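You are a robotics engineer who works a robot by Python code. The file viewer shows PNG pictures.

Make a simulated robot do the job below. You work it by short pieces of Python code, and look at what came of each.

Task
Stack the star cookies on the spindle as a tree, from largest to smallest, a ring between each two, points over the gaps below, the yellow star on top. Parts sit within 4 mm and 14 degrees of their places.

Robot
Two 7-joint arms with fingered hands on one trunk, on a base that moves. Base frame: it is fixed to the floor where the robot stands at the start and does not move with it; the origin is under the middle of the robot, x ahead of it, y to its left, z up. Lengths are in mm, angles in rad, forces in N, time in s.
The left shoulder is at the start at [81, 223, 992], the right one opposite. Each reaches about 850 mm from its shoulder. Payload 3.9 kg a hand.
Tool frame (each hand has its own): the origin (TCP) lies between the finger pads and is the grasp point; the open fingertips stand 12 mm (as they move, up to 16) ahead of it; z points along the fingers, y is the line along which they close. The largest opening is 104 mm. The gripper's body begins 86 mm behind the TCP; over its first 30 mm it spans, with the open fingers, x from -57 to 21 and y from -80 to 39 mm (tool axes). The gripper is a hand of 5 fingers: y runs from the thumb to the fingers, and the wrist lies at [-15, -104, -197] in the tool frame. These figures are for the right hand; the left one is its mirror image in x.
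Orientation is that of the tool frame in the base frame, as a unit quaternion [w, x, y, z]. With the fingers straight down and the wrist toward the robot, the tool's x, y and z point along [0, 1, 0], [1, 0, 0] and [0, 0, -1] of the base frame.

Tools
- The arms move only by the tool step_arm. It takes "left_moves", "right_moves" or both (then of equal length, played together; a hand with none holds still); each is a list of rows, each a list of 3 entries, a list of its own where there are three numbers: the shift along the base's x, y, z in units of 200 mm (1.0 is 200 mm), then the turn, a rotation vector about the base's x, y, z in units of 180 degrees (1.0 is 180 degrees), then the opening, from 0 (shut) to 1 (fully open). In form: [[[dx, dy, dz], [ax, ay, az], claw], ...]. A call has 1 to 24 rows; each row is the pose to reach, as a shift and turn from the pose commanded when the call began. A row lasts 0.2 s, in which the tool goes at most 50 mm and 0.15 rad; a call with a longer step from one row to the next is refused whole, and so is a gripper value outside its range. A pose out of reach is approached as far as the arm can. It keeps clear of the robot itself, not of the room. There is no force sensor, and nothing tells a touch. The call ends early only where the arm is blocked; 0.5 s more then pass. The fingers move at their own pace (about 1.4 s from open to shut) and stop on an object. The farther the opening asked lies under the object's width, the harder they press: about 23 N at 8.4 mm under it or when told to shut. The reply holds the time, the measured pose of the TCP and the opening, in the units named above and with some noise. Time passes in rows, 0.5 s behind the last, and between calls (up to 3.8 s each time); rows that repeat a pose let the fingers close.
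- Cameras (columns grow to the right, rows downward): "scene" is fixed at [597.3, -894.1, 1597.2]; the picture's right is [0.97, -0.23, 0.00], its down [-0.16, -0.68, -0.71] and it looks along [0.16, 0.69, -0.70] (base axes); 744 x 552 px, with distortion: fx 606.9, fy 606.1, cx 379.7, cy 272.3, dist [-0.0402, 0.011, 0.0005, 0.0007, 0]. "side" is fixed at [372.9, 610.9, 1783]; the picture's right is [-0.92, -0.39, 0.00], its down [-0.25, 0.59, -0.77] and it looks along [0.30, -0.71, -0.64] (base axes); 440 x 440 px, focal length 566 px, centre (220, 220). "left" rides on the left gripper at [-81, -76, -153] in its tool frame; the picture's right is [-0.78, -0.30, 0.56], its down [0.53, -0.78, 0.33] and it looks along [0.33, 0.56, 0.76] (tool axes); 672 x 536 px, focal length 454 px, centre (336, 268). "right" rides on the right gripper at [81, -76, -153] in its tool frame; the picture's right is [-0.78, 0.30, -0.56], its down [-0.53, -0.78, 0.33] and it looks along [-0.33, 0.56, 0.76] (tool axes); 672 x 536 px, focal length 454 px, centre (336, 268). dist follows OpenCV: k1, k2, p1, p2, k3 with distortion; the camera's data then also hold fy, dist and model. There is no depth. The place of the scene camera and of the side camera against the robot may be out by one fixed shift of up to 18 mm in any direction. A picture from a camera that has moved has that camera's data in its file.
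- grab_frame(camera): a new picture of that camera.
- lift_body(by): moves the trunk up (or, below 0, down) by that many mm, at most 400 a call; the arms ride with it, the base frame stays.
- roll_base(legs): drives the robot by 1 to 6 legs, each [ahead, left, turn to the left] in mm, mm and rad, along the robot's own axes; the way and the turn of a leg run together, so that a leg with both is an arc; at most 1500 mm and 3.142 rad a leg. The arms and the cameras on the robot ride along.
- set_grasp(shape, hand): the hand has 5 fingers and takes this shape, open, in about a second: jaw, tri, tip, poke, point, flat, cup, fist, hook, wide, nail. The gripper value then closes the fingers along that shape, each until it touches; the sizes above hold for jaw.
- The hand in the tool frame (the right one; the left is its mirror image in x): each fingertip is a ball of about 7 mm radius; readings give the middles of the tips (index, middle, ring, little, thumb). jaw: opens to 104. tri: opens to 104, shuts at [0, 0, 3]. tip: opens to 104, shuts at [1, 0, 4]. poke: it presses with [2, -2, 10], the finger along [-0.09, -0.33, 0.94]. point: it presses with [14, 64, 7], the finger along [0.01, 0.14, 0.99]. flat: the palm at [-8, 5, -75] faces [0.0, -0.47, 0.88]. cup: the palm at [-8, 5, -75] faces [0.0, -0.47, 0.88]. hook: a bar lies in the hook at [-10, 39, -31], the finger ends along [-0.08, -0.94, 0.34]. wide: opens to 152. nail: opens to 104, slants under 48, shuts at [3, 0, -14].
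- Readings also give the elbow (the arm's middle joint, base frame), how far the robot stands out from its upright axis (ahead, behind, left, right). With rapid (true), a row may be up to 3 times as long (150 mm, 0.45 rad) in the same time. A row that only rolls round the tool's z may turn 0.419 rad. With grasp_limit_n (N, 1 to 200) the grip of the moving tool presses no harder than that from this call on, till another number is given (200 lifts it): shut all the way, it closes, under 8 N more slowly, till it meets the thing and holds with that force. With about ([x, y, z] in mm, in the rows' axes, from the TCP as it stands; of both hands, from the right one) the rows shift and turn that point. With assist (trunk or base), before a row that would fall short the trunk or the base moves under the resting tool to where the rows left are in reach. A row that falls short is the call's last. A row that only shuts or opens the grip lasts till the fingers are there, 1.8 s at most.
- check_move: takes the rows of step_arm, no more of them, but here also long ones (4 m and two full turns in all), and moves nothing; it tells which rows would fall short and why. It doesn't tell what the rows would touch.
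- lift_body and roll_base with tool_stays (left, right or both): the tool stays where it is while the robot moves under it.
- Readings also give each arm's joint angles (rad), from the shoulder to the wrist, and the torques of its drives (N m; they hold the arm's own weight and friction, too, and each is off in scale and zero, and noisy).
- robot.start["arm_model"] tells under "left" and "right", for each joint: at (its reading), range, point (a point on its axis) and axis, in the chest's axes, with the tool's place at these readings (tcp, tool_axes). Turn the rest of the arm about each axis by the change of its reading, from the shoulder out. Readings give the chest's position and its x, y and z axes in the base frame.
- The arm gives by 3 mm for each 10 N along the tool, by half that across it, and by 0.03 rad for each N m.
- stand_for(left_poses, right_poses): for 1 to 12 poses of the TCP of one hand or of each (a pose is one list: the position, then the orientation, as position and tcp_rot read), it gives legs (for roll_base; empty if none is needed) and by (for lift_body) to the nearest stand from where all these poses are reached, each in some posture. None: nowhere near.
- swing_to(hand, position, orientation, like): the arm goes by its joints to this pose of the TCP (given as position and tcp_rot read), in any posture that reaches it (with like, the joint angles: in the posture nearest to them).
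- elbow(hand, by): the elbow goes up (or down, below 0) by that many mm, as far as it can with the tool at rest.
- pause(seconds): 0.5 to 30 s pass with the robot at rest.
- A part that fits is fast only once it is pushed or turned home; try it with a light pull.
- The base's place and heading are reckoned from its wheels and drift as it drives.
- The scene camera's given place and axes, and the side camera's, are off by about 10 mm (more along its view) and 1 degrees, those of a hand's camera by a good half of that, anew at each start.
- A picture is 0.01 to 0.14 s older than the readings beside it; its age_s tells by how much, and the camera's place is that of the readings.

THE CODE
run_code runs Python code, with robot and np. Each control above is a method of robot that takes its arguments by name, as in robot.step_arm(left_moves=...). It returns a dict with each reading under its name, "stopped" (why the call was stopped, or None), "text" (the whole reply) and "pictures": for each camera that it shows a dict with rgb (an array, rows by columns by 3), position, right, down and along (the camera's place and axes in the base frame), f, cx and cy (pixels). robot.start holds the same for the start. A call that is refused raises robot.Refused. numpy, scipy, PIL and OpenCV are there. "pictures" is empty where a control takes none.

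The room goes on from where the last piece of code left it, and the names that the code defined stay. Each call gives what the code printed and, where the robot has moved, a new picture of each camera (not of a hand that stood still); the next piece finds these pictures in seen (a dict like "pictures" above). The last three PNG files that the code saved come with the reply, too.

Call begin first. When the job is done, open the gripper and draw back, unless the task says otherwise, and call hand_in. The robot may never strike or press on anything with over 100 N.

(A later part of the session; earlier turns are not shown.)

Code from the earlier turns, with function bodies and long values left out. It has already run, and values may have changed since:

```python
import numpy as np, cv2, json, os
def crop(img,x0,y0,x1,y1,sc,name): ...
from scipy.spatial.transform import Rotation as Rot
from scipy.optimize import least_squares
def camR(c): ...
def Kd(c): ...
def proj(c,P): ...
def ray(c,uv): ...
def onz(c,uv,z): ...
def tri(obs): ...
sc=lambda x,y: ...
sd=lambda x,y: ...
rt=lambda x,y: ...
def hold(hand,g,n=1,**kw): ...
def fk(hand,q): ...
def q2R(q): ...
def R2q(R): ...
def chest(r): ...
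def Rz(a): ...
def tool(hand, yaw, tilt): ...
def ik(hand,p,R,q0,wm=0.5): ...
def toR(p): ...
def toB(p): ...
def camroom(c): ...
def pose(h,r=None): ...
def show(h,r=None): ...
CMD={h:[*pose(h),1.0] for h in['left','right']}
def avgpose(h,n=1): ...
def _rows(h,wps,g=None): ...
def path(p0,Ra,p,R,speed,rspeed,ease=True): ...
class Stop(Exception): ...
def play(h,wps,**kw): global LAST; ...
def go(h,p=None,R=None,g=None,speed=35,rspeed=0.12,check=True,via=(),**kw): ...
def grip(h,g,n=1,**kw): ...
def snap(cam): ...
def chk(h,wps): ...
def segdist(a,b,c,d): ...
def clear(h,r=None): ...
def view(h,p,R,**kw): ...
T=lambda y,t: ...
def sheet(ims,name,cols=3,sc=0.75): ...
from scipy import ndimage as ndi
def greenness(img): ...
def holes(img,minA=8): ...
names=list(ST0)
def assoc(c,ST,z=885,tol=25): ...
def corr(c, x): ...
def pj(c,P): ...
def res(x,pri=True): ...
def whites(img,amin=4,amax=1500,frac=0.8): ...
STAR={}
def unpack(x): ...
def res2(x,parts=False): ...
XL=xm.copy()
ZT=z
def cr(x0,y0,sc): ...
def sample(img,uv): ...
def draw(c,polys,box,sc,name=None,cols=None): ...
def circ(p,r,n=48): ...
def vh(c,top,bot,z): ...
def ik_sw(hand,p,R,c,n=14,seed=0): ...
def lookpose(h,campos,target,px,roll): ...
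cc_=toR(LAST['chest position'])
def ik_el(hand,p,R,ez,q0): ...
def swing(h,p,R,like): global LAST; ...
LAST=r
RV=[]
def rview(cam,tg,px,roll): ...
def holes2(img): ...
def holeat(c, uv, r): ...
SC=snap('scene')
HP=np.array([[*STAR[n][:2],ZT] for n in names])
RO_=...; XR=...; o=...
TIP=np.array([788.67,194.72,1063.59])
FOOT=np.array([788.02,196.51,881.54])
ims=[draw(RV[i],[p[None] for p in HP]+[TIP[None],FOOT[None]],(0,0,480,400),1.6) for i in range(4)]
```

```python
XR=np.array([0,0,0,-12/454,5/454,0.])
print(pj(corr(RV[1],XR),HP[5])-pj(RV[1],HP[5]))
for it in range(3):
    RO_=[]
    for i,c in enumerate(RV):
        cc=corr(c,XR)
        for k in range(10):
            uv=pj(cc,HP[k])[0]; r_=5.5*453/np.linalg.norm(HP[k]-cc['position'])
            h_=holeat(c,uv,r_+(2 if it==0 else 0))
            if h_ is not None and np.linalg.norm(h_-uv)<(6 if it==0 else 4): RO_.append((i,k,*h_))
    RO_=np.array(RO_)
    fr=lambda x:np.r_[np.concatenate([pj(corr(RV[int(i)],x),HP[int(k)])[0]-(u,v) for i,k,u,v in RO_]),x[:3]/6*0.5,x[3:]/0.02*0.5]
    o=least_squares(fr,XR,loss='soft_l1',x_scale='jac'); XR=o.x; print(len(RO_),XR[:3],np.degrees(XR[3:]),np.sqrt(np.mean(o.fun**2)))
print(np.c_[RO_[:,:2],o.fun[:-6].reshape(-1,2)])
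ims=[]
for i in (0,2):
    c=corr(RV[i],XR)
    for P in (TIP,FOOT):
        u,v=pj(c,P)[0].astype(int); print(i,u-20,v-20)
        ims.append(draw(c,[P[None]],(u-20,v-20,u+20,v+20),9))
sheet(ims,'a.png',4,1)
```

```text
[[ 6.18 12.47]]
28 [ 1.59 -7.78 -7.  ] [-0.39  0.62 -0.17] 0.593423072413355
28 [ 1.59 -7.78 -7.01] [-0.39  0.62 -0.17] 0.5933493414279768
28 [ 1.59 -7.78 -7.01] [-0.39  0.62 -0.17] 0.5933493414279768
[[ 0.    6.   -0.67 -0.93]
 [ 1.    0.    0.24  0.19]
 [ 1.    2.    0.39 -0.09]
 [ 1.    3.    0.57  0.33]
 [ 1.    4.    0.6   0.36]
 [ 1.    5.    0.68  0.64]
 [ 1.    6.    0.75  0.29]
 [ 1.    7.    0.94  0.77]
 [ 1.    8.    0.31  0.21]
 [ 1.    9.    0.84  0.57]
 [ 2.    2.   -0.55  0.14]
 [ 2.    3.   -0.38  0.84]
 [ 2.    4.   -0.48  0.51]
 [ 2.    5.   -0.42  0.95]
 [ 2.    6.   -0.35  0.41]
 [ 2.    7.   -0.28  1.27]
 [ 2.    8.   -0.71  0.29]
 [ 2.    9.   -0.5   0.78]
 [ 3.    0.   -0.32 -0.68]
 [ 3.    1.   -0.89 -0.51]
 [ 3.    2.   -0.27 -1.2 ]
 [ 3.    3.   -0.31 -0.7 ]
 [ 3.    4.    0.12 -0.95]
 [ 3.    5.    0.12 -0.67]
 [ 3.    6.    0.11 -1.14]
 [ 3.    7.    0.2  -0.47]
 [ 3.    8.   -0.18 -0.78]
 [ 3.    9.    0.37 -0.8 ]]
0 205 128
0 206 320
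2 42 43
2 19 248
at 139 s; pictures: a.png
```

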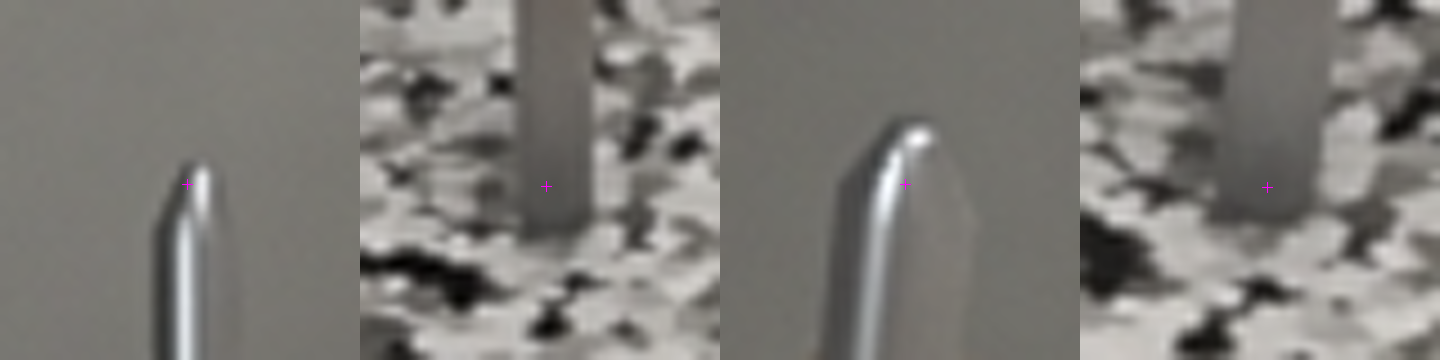

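```python
rview((900,-130,1130),(950,200,1050),(200,190),0)
ims=[]
for yaw,g in [(-85,0.6),(-45,0.6),(0,0.6),(0,0.28)]:
    go('left',(960,180,1050),T(yaw,30),g=g); grip('left',g,2); show('left'); print(clear('left'),LAST['left_fingertips'])
    c=corr(snap('right'),XR); p,R=pose('left')
    tips=np.array(LAST['left_fingertips'])@R.T+p
    u,v=pj(c,p)[0]
    ims.append(draw(c,[t[None] for t in tips]+[np.array([p,p+[0,0,185]])],(u-110,v-150,u+110,v+40),3.5))
sheet(ims,'a.png',2,1)
```

```text
right p [ 973.63    9.2  1028.2 ] yaw 48.5 tilt 33.6 ypitch 32.0 w 0.0 el [ 725. -377. 1136.] q [1.147, 0.548, -1.354, 1.248, -0.489, 0.719, 2.196] t 141.2 None
left p [ 959.79  179.77 1049.3 ] yaw -85.0 tilt 30.0 ypitch -0.1 w 62.0 el [ 760.  326. 1172.] q [1.264, 0.361, -0.754, 0.705, 1.655, -1.946, -0.913] t 144.5 None
([175, 173], array([ 762.,  325., 1172.]), array([1061.,  295., 1214.])) [[-0.2, 37.1, 3.3], [9.4, -4.1, -47.0], [25.1, -7.0, -55.5], [35.7, -7.4, -62.2], [0.1, -38.4, 3.0]]
left p [ 960.06  180.44 1049.1 ] yaw -45.1 tilt 30.1 ypitch -0.2 w 62.0 el [ 686.  415. 1117.] q [0.96, 0.654, -0.606, 1.349, 1.614, -1.478, -0.171] t 147.0 None
([251, 215], array([ 688.,  413., 1115.]), array([ 964.,  333., 1213.])) [[-0.2, 37.1, 3.3], [9.4, -4.1, -47.0], [25.1, -7.0, -55.5], [35.7, -7.4, -62.2], [0.1, -38.4, 3.0]]
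left p [ 958.98  181.51 1049.2 ] yaw -0.2 tilt 30.2 ypitch -0.2 w 62.0 el [ 628.  459. 1103.] q [0.756, 0.843, -0.592, 1.887, 1.063, -1.18, 0.871] t 149.6 None
([303, 187], array([ 627.,  458., 1101.]), array([ 854.,  293., 1215.])) [[-0.2, 37.1, 3.3], [9.4, -4.1, -47.0], [25.1, -7.0, -55.5], [35.7, -7.4, -62.2], [0.1, -38.4, 3.0]]
left p [ 958.98  181.51 1049.3 ] yaw -0.2 tilt 30.2 ypitch -0.2 w 30.0 el [ 628.  459. 1103.] q [0.756, 0.843, -0.592, 1.887, 1.063, -1.18, 0.871] t 151.4 None
([303, 187], array([ 627.,  458., 1101.]), array([ 854.,  293., 1215.])) [[0.0, 22.1, 4.3], [9.4, -4.1, -47.0], [25.1, -7.0, -55.5], [35.7, -7.4, -62.2], [-0.1, -23.5, 2.7]]
at 151 s; pictures: scene, right, left, side, a.png
```

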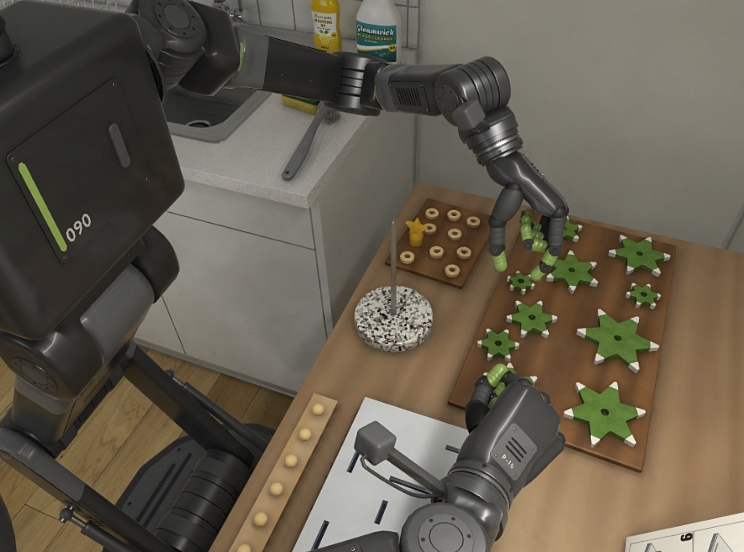

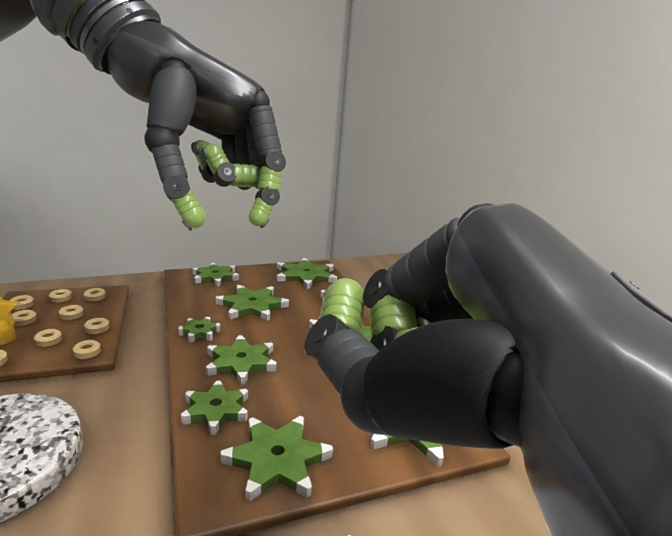

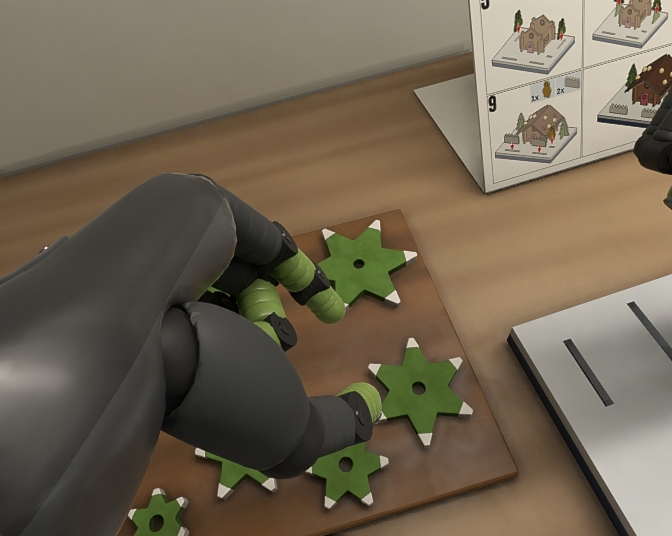

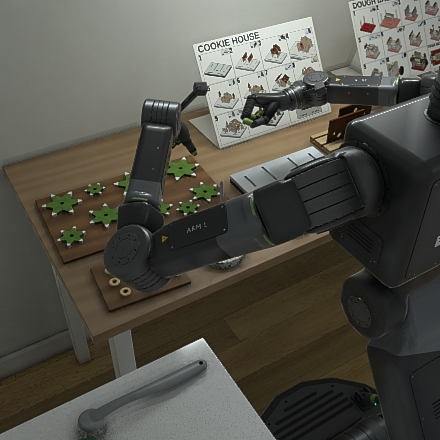

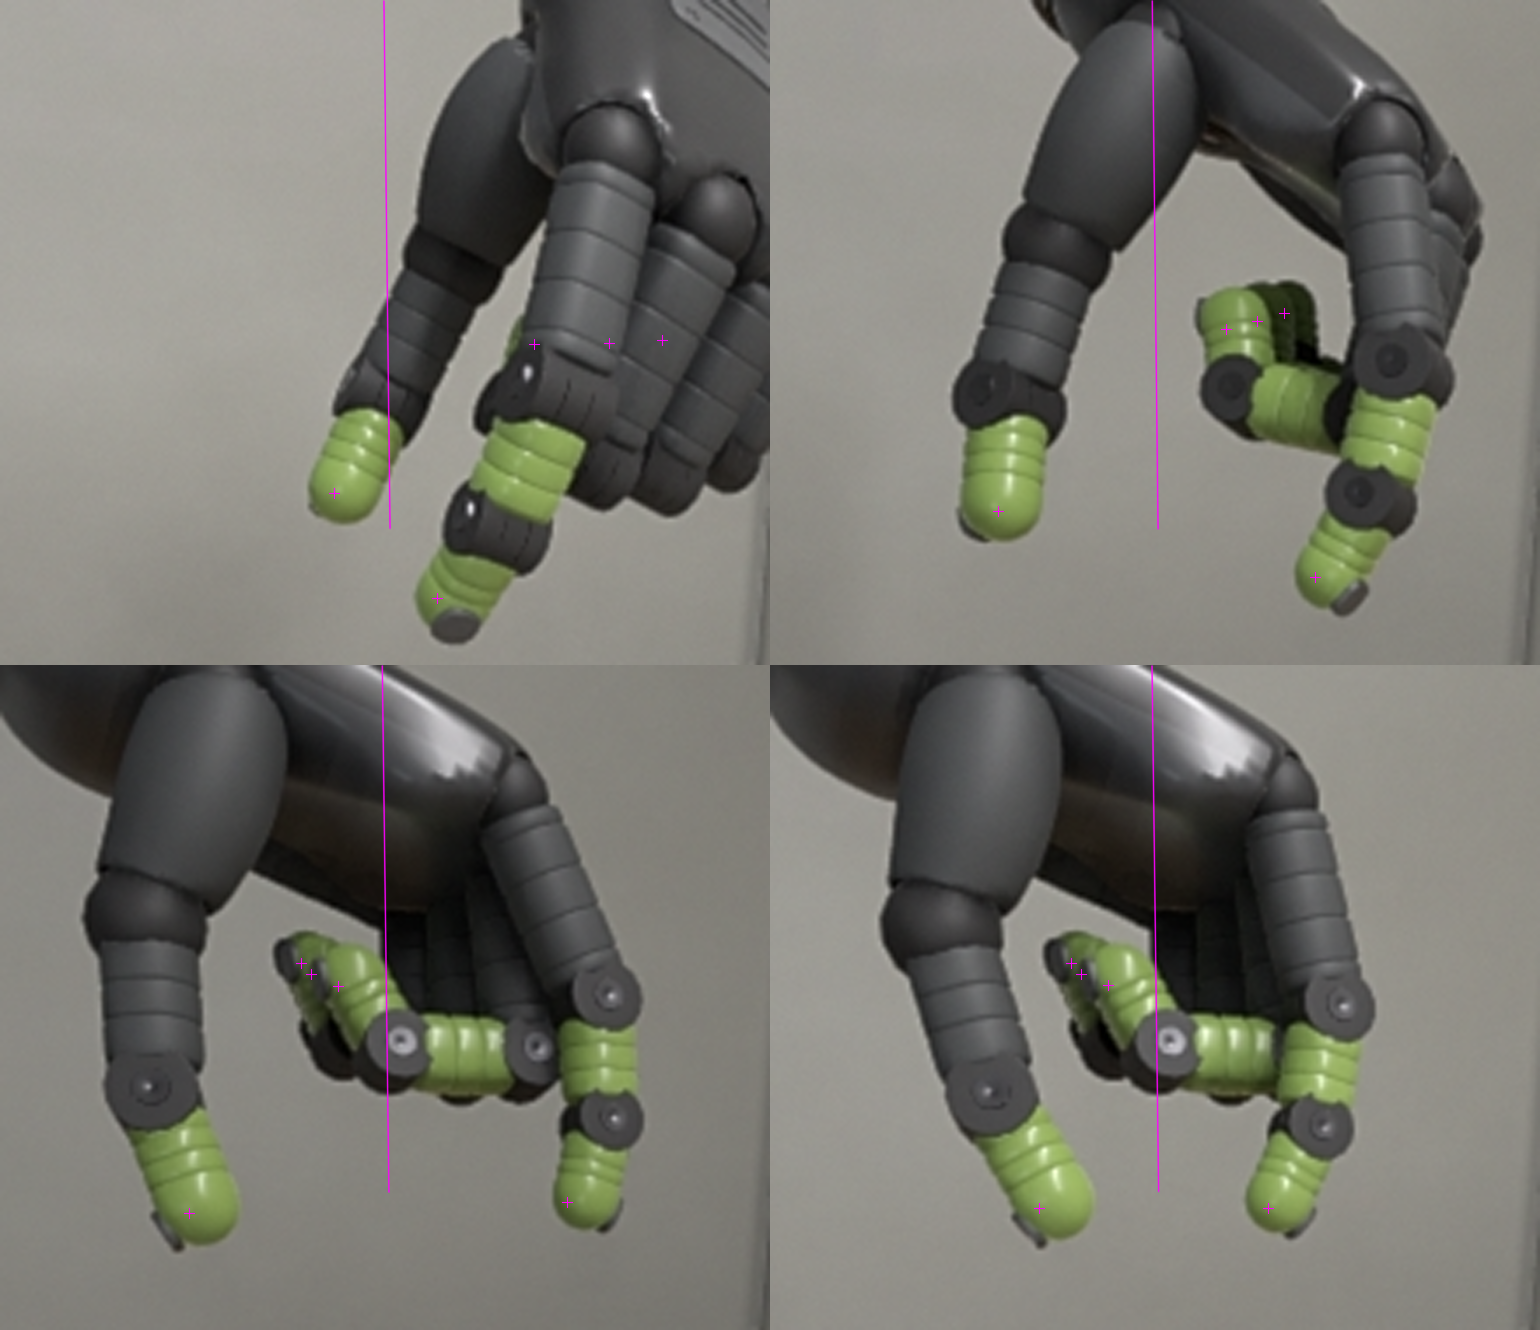

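```python
GP=np.array([0,-0.5,3.5])
def fine(h,p,R=None,g=None,it=3,tol=0.5,speed=35,verbose=False,axes=(1,1,1),**kw):
    """move so that the measured pose meets p (keeps the last correction as feed-forward)"""
    p=np.array(p,float); R=CMD[h][1] if R is None else R
    go(h,p+OFF[h],R,g,speed=speed,**kw)
    for i in range(it):
        e=(p-pose(h)[0])*np.array(axes)
        if verbose: print('  fine',i,e)
        if np.linalg.norm(e)<tol: break
        OFF[h]=np.clip(OFF[h]+e,-5,5)
        go(h,p+OFF[h],R)
    return p-pose(h)[0]
OFF={'left':np.zeros(3),'right':np.zeros(3)}
def starpoly(u,v,z,rw,phi):
    rt_=rw*1.153-1.0; rn=rw*0.555+1.65
    P=[]
    for k in range(7):
        a=phi+k*np.pi/3
        P+=[(u+rt_*np.cos(a),v+rt_*np.sin(a),z),(u+rn*np.cos(a+np.pi/6),v+rn*np.sin(a+np.pi/6),z)]
    return np.array(P[:-1])
def tipsw(r=None):
    r=r or LAST; p,R=pose('left',r); return (np.array(r['left_fingertips'])@R.T+p)[[0,4]]
rview((960,-110,1110),(1115,262,890),(200,200),0)
n='A'; yaw=np.degrees(STAR[n][3])-30; R=T(yaw,30)
tg=np.array([*STAR[n][:2],0])-R@GP; tg[2]=905
go('left',tg+[0,0,100],R,g=0.77)
print(fine('left',tg,R,verbose=True,speed=25)); show('left'); print(clear('left'),tipsw(),LAST['left_fingertips'])
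cl=corr(snap('left'),XL); c=corr(snap('right'),XR)
sp=starpoly(*STAR[n][:2],ZT,*STAR[n][2:]); tp=tipsw()
draw(cl,[sp]+[t[None] for t in tp],(200,180,560,536),3,'a.png')
u,v=pj(c,[*STAR[n][:2],ZT])[0]
draw(c,[sp]+[t[None] for t in tp],(u-90,v-80,u+90,v+50),6,'b.png')
```

```text
right p [1053.97  -21.14  974.1 ] yaw 38.2 tilt 30.1 ypitch 20.4 w 0.0 el [ 748. -351. 1164.] q [1.269, 0.454, -1.552, 1.011, -0.604, 0.581, 2.386] t 153.1 None
  fine 0 [ 10.95   5.06 -84.8 ]
  fine 1 [  9.62   4.89 -83.2 ]
  fine 2 [  9.56   4.97 -83.2 ]
[  9.48   4.92 -83.2 ]
left p [1107.18  258.31  988.2 ] yaw -24.6 tilt 30.1 ypitch -0.0 w 80.0 el [ 768.  319. 1204.] q [1.339, 0.33, -0.539, 0.15, 1.407, -1.281, -0.667] t 158.1 None
([187, 187], array([ 769.,  319., 1201.]), array([1056.,  404., 1154.])) [[1148.68  237.26  984.98]
 [1062.55  276.86  985.63]] [[0.0, 46.5, 3.7], [9.4, -4.1, -47.0], [25.1, -7.0, -55.5], [35.7, -7.4, -62.2], [-0.2, -48.3, 3.1]]
at 158 s; pictures: scene, right, left, side, a.png, b.png
```

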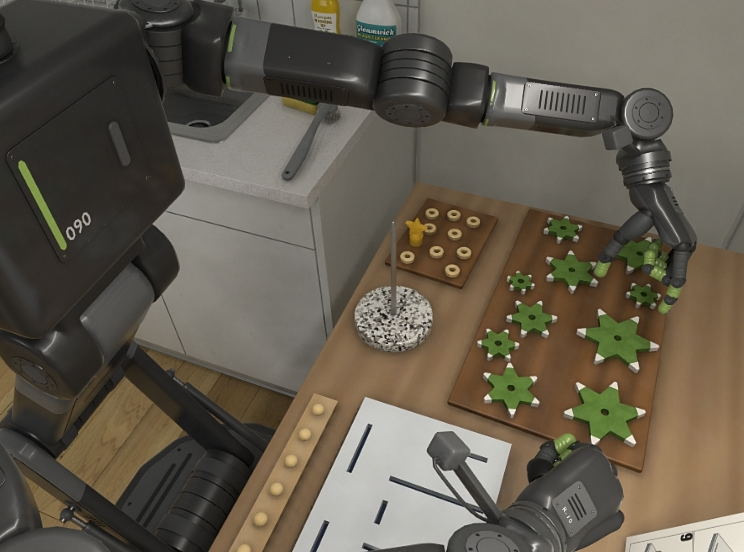

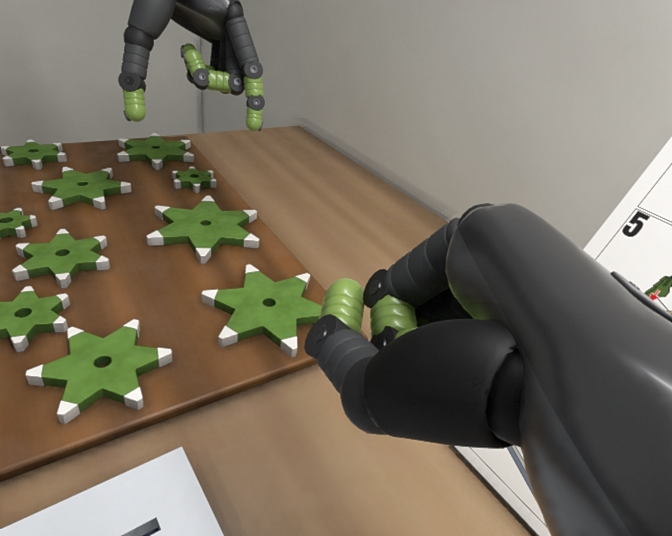

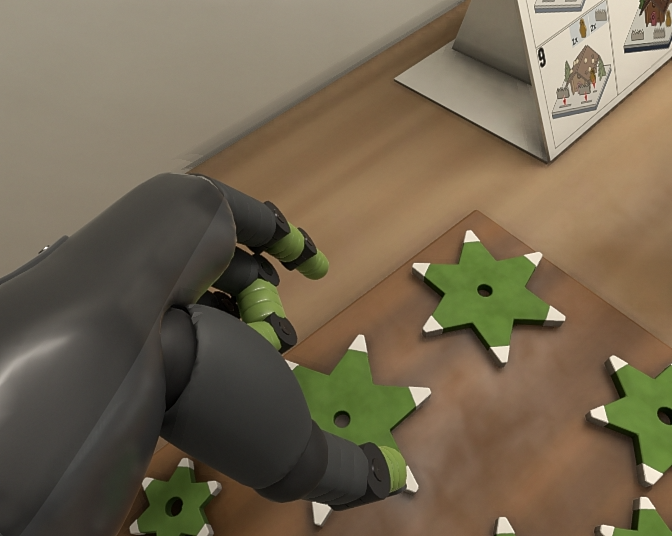

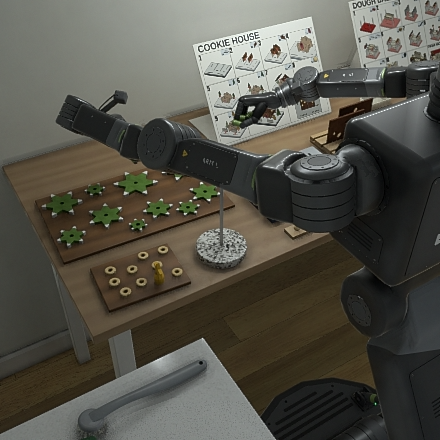

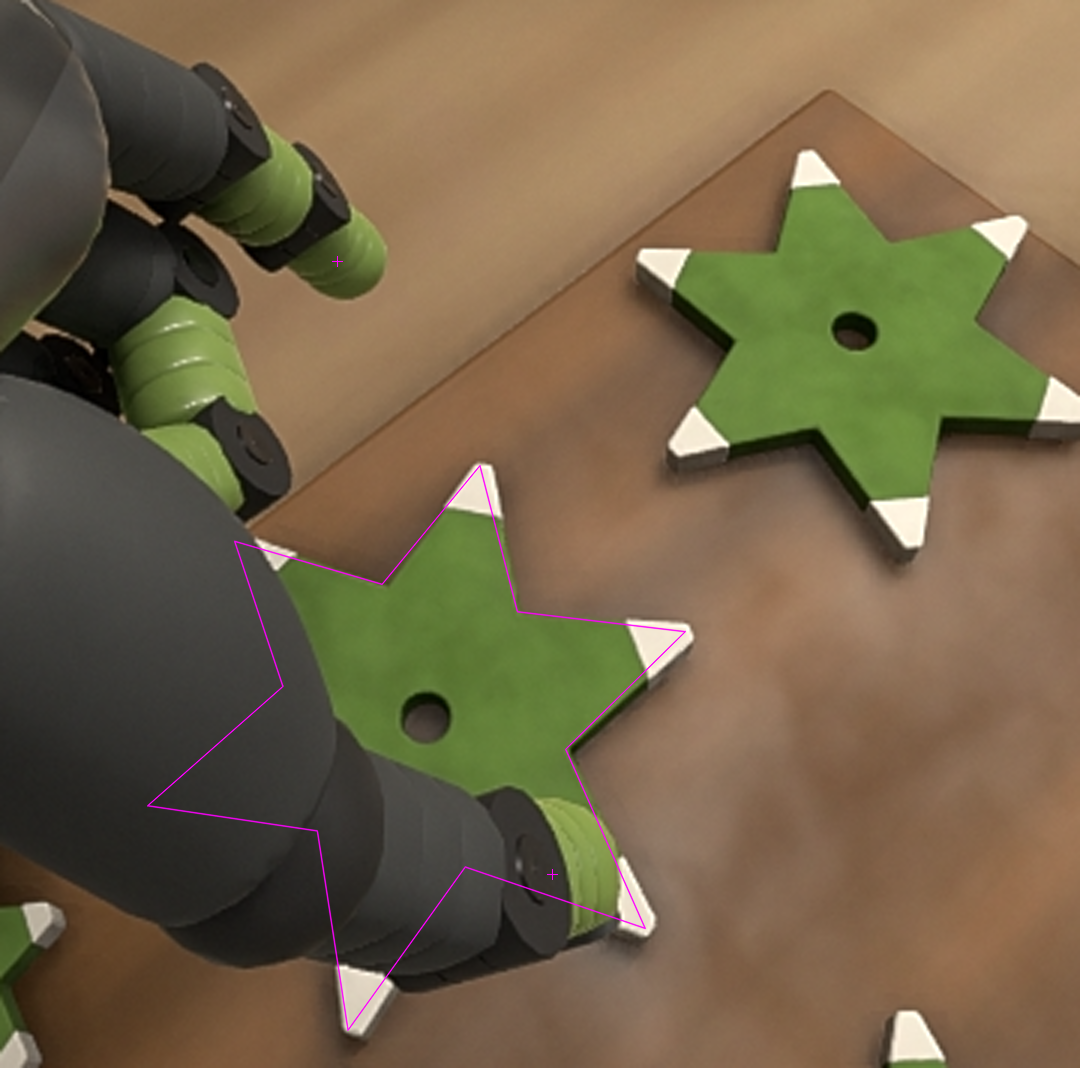

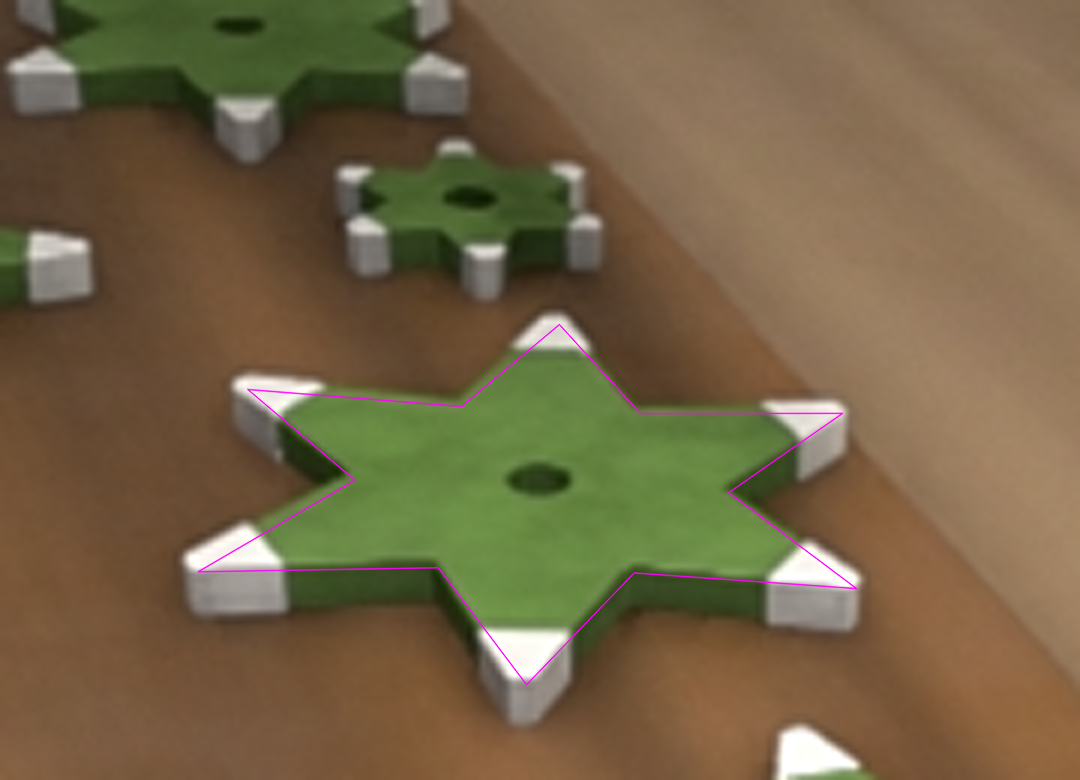

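```python
print(LAST['text'][:400])
def cmd_from_check(h):
    t=robot.check_move(**{h+'_moves':[[[0,0,0],[0,0,0],CMD[h][2]]]})['text']
    return t
print(cmd_from_check('left')); print((np.array(LAST['left_fingertips'])@q2R(LAST['left_tcp_rot']).T+LAST['left_position']))
def resync(h):
    p,R=pose(h); CMD[h][0]=p;CMD[h][1]=R; OFF[h]=np.zeros(3)
def play(h,wps,check=True,maxerr=7,**kw):
    global LAST
    for i in range(0,len(wps),24):
        ch=wps[i:i+24]; rows=_rows(h,ch)
        if check and (np.linalg.norm(ch[-1][0]-CMD[h][0])>6 or len(ch)>3):
            t=robot.check_move(**{h+'_moves':rows})['text']
            if not t.startswith('every row is in reach'):
                print('CHECK:',t[:500]); raise Stop('reach')
        r=robot.step_arm(**{h+'_moves':rows},**kw); LAST=r
        pp,Rm=pose(h); e=np.linalg.norm(pp-ch[-1][0]); ea=np.degrees(np.linalg.norm(Rot.from_matrix(Rm@ch[-1][1].T).as_rotvec()))
        if r['stopped'] or e>maxerr or ea>2.5 or not r['text'].startswith('time_s'):
            print('STOPPED',r['stopped'],'err',e,ea,r['text'][:300]); show(h)
            resync(h); CMD[h][2]=ch[-1][2]
            raise Stop(r['stopped'])
        CMD[h]=[ch[-1][0].copy(),ch[-1][1].copy(),ch[-1][2]]
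    return r
resync('left')
for n in names:
    o_=''
    for k in(-2,-1,0,1):
        yaw=np.degrees(STAR[n][3])+30+60*k
        if -75<yaw<75:
            Rm=T(yaw,30); w=np.array([*STAR[n][:2],880])+Rm@[15,-104,-197]
            o_+=f' yaw {yaw:.0f}: reach {np.linalg.norm(w-(cc_+[38,224,0])):.0f} wrist-sp {np.hypot(*(w[:2]-TIP[:2])):.0f} |'
    print(n,o_)
```

```text
time_s: 158.1
left_position: [1062.1, -405.6, 988.2]
left_tcp_rot: [0.07, 0.93, 0.261, -0.25]
left_width: 80.0
left_shape: tip
left_fingertips: [[0.0, 46.5, 3.7], [9.4, -4.1, -47.0], [25.1, -7.0, -55.5], [35.7, -7.4, -62.2], [-0.2, -48.3, 3.1]]
left_joint angles: [1.339, 0.33, -0.539, 0.15, 1.407, -1.281, -0.667]
left_joint torques: [18.5, 2.39, 1.4, 6.06, 0.73, 0.1, 0.0]
left_elbow: [814.7, -165.
every row is in reach
left fingertips at the last pose, as now bent (base frame): [[1083.0, -447.0, 985.0], [1085.0, -386.0, 1025.0], [1098.0, -374.0, 1024.0], [1109.0, -366.0, 1025.0], [1034.0, -365.0, 986.0]]
[[1084.71 -446.28  984.98]
 [1087.04 -385.62 1024.16]
 [1100.77 -373.86 1023.64]
 [1111.27 -367.   1024.12]
 [1035.5  -365.25  985.63]]
A  yaw -26: reach 674 wrist-sp 353 | yaw 34: reach 556 wrist-sp 205 |
B  yaw -70: reach 753 wrist-sp 397 | yaw -10: reach 609 wrist-sp 246 | yaw 50: reach 555 wrist-sp 187 |
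C  yaw -17: reach 744 wrist-sp 488 | yaw 43: reach 616 wrist-sp 336 |
D  yaw -45: reach 577 wrist-sp 219 | yaw 15: reach 453 wrist-sp 69 | yaw 75: reach 479 wrist-sp 155 |
E  yaw -50: reach 701 wrist-sp 428 | yaw 10: reach 558 wrist-sp 304 | yaw 70: reach 493 wrist-sp 164 |
F  yaw -71: reach 661 wrist-sp 337 | yaw -11: reach 525 wrist-sp 228 | yaw 49: reach 436 wrist-sp 76 |
G  yaw -63: reach 750 wrist-sp 506 | yaw -3: reach 621 wrist-sp 421 | yaw 57: reach 505 wrist-sp 269 |
H  yaw -74: reach 619 wrist-sp 274 | yaw -14: reach 483 wrist-sp 160 | yaw 46: reach 404 wrist-sp 11 |
I  yaw -16: reach 710 wrist-sp 420 | yaw 44: reach 595 wrist-sp 271 |
J  yaw -35: reach 584 wrist-sp 322 | yaw 25: reach 448 wrist-sp 195 |
at 158 s; pictures: scene, side
```

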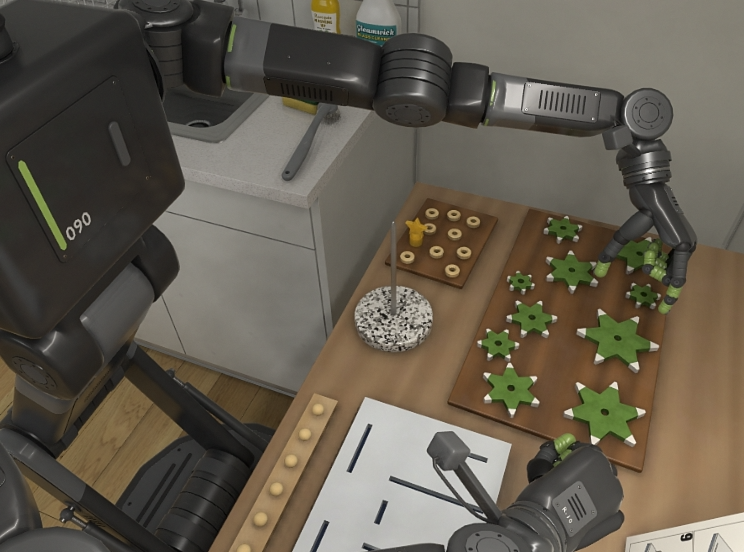

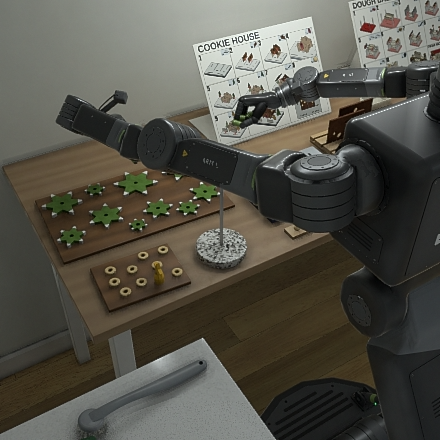

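```python
SP=TIP[:2].copy(); SPTOP=1067
n='A'; yaw=np.degrees(STAR[n][3])+30; R=T(yaw,30)
tg=np.array([*STAR[n][:2],0])-R@GP; tg[2]=905
go('left',(1070,290,1030),T(0,30)); show('left'); print(clear('left'))
go('left',tg+[0,0,110],R); show('left'); print(clear('left'))
go('left',tg+[0,0,50],R); show('left'); print(clear('left'))
```

```text
left p [1069.24  290.37 1032.2 ] yaw -0.0 tilt 29.6 ypitch 0.2 w 80.0 el [ 672.  435. 1124.] q [0.951, 0.749, -0.6, 1.239, 1.279, -1.114, 0.326] t 160.1 None
([268, 243], array([ 673.,  437., 1122.]), array([ 964.,  401., 1197.]))
left p [1113.87  261.99 1015.1 ] yaw 34.3 tilt 30.0 ypitch -0.1 w 80.0 el [ 686.  403. 1104.] q [0.939, 0.628, -0.707, 1.379, 0.609, -1.129, 1.243] t 162.1 None
([233, 176], array([ 689.,  405., 1103.]), array([ 961.,  296., 1179.]))
left p [1112.53  262.53  954.4 ] yaw 34.1 tilt 30.0 ypitch -0.2 w 80.0 el [ 678.  397. 1081.] q [0.86, 0.607, -0.74, 1.302, 0.567, -0.988, 1.255] t 163.2 None
([230, 158], array([ 679.,  398., 1084.]), array([ 962.,  296., 1118.]))
at 163 s; pictures: scene, left, side
```

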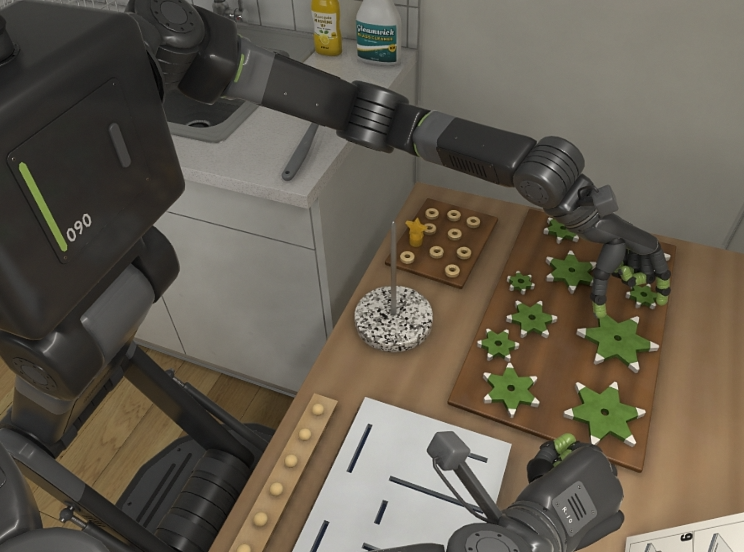

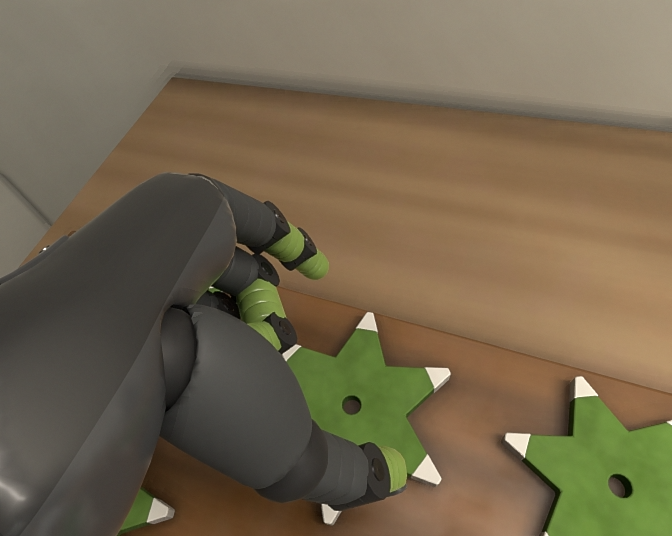

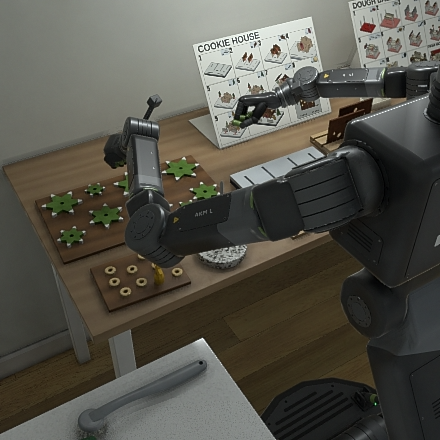

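```python
tg[2]=893
print(fine('left',tg,R,verbose=True,speed=20)); show('left'); print(clear('left'),tipsw(),LAST['left_fingertips'])
def look(P,polys=(),scl=3,scr=6,bw=90,names=('a.png','b.png')):
    cl=corr(snap('left'),XL); c=corr(snap('right'),XR); tp=tipsw()
    draw(cl,list(polys)+[t[None] for t in tp],(200,180,560,536),scl,names[0])
    u,v=pj(c,P)[0]
    draw(c,list(polys)+[t[None] for t in tp],(u-bw,v-bw*0.8,u+bw,v+bw*0.55),scr,names[1])
    return cl,c
sp=starpoly(*STAR[n][:2],ZT,*STAR[n][2:])
cl,c=look([*STAR[n][:2],ZT],[sp])
```

```text
fine 0 [ 0.84  1.51 -0.4 ]
  fine 1 [-0.53 -0.39 -0.3 ]
  fine 2 [-0.01 -0.27  0.2 ]
[-0.01 -0.27  0.2 ]
left p [1114.88  263.88  892.8 ] yaw 34.1 tilt 30.0 ypitch -0.2 w 80.0 el [ 674.  385. 1065.] q [0.792, 0.559, -0.745, 1.183, 0.518, -0.846, 1.243] t 166.0 None
([222, 149], array([ 673.,  385., 1063.]), array([ 963.,  298., 1057.])) [[1154.39  288.44  889.43]
 [1075.87  235.33  890.38]] [[0.0, 46.5, 3.7], [9.4, -4.1, -47.0], [25.1, -7.0, -55.5], [35.7, -7.4, -62.2], [-0.2, -48.3, 3.1]]
at 166 s; pictures: scene, left, side, a.png, b.png
```

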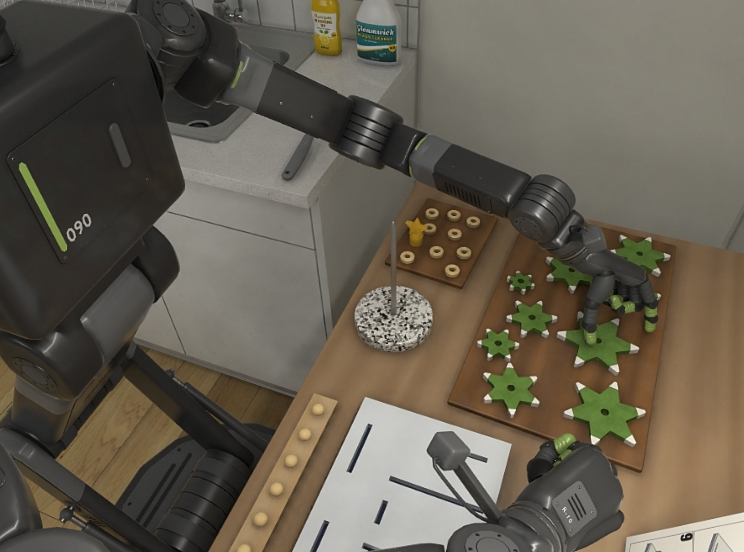

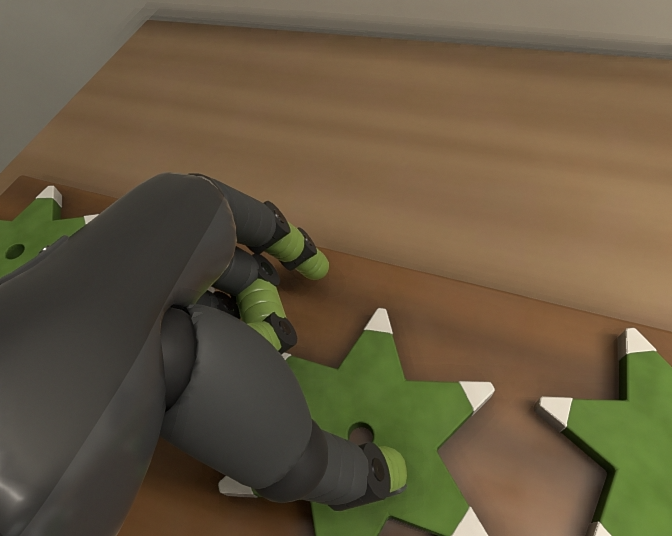

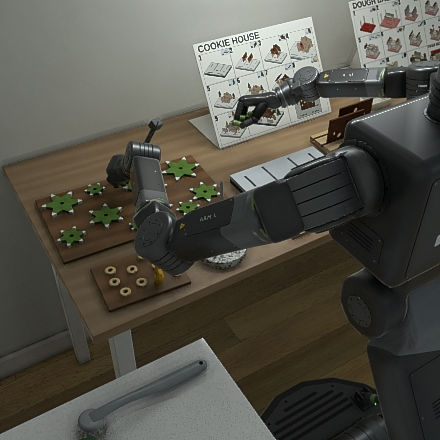

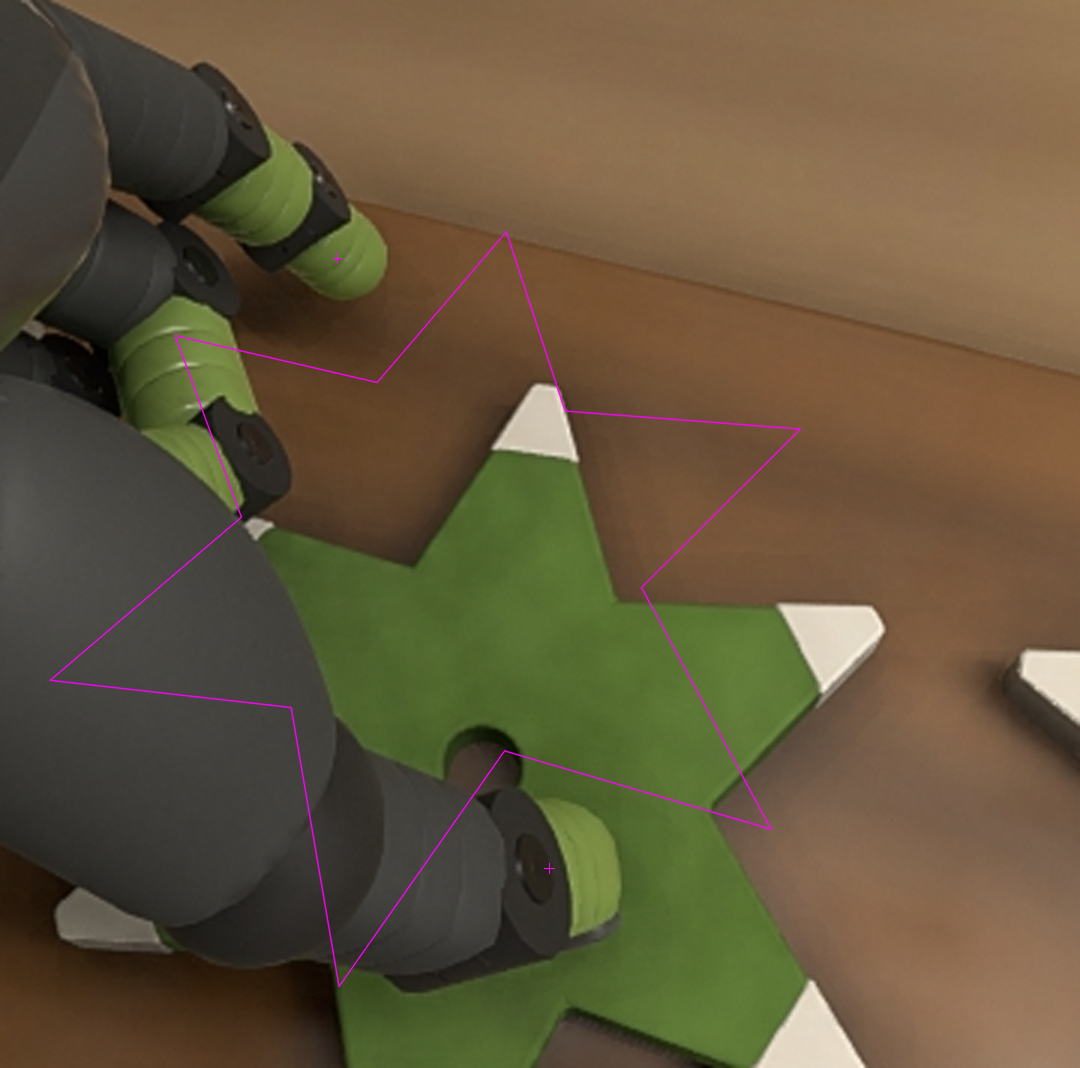

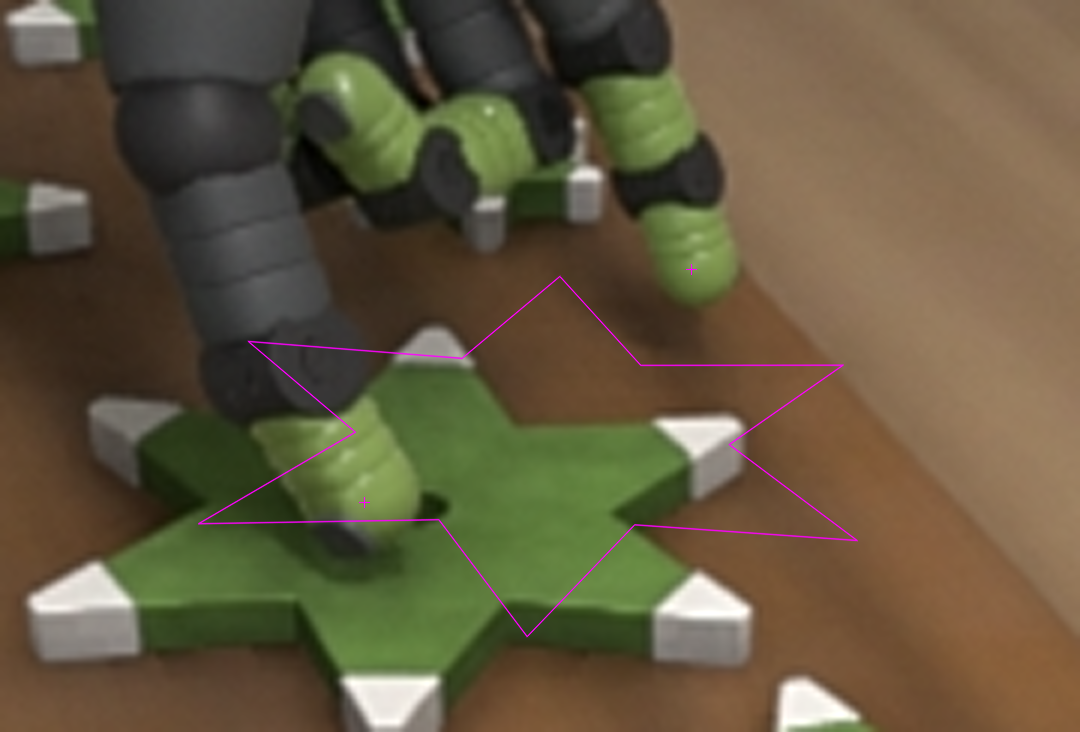

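```python
go('left',CMD['left'][0]+[0,0,70],speed=15); show('left')
S2=snap('scene'); cl=corr(snap('left'),XL)
d=np.abs(S2['rgb'].astype(int)-SC['rgb'].astype(int)).clip(0,255).astype(np.uint8)
sheet([SC['rgb'][170:490,330:700],S2['rgb'][170:490,330:700],d[170:490,330:700]],'a.png',2,2)
for x,y,a in holes(cl['rgb']): print('hole',onz(cl,(x,y),ZT)[0])
for x,y,a in whites(cl['rgb']): print('white',onz(cl,(x,y),ZT)[0],a)
print(STAR['A'],STAR['B'])
```

```text
left p [1113.86  263.43  964.1 ] yaw 34.1 tilt 30.0 ypitch -0.2 w 80.0 el [ 678.  399. 1088.] q [0.871, 0.611, -0.731, 1.311, 0.574, -1.009, 1.248] t 167.7 None
hole [1110.08  128.33  878.  ]
white [1566.93   85.97  878.  ] 12.0
white [1563.58   81.15  878.  ] 19.0
white [1562.77   68.17  878.  ] 16.0
white [1560.9    87.24  878.  ] 15.0
white [1556.96   72.03  878.  ] 35.0
white [1555.64   80.79  878.  ] 14.0
white [1171.95  524.72  878.  ] 4.87921568627451
white [1138.01  252.33  878.  ] 273.1275
white [1154.76  145.01  878.  ] 285.72934579439254
white [1111.76  288.74  878.  ] 14.777254901960784
white [1116.31  206.09  878.  ] 354.4599043062201
white [1118.05  175.29  878.  ] 333.2758293838863
white [1056.08  289.74  878.  ] 265.96466257668715
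white [1037.21  342.9   878.  ] 279.84000000000003
[1115.44  261.87   51.03    0.07] [1111.41  127.84   47.59    0.36]
at 168 s; pictures: scene, left, side, a.png
```

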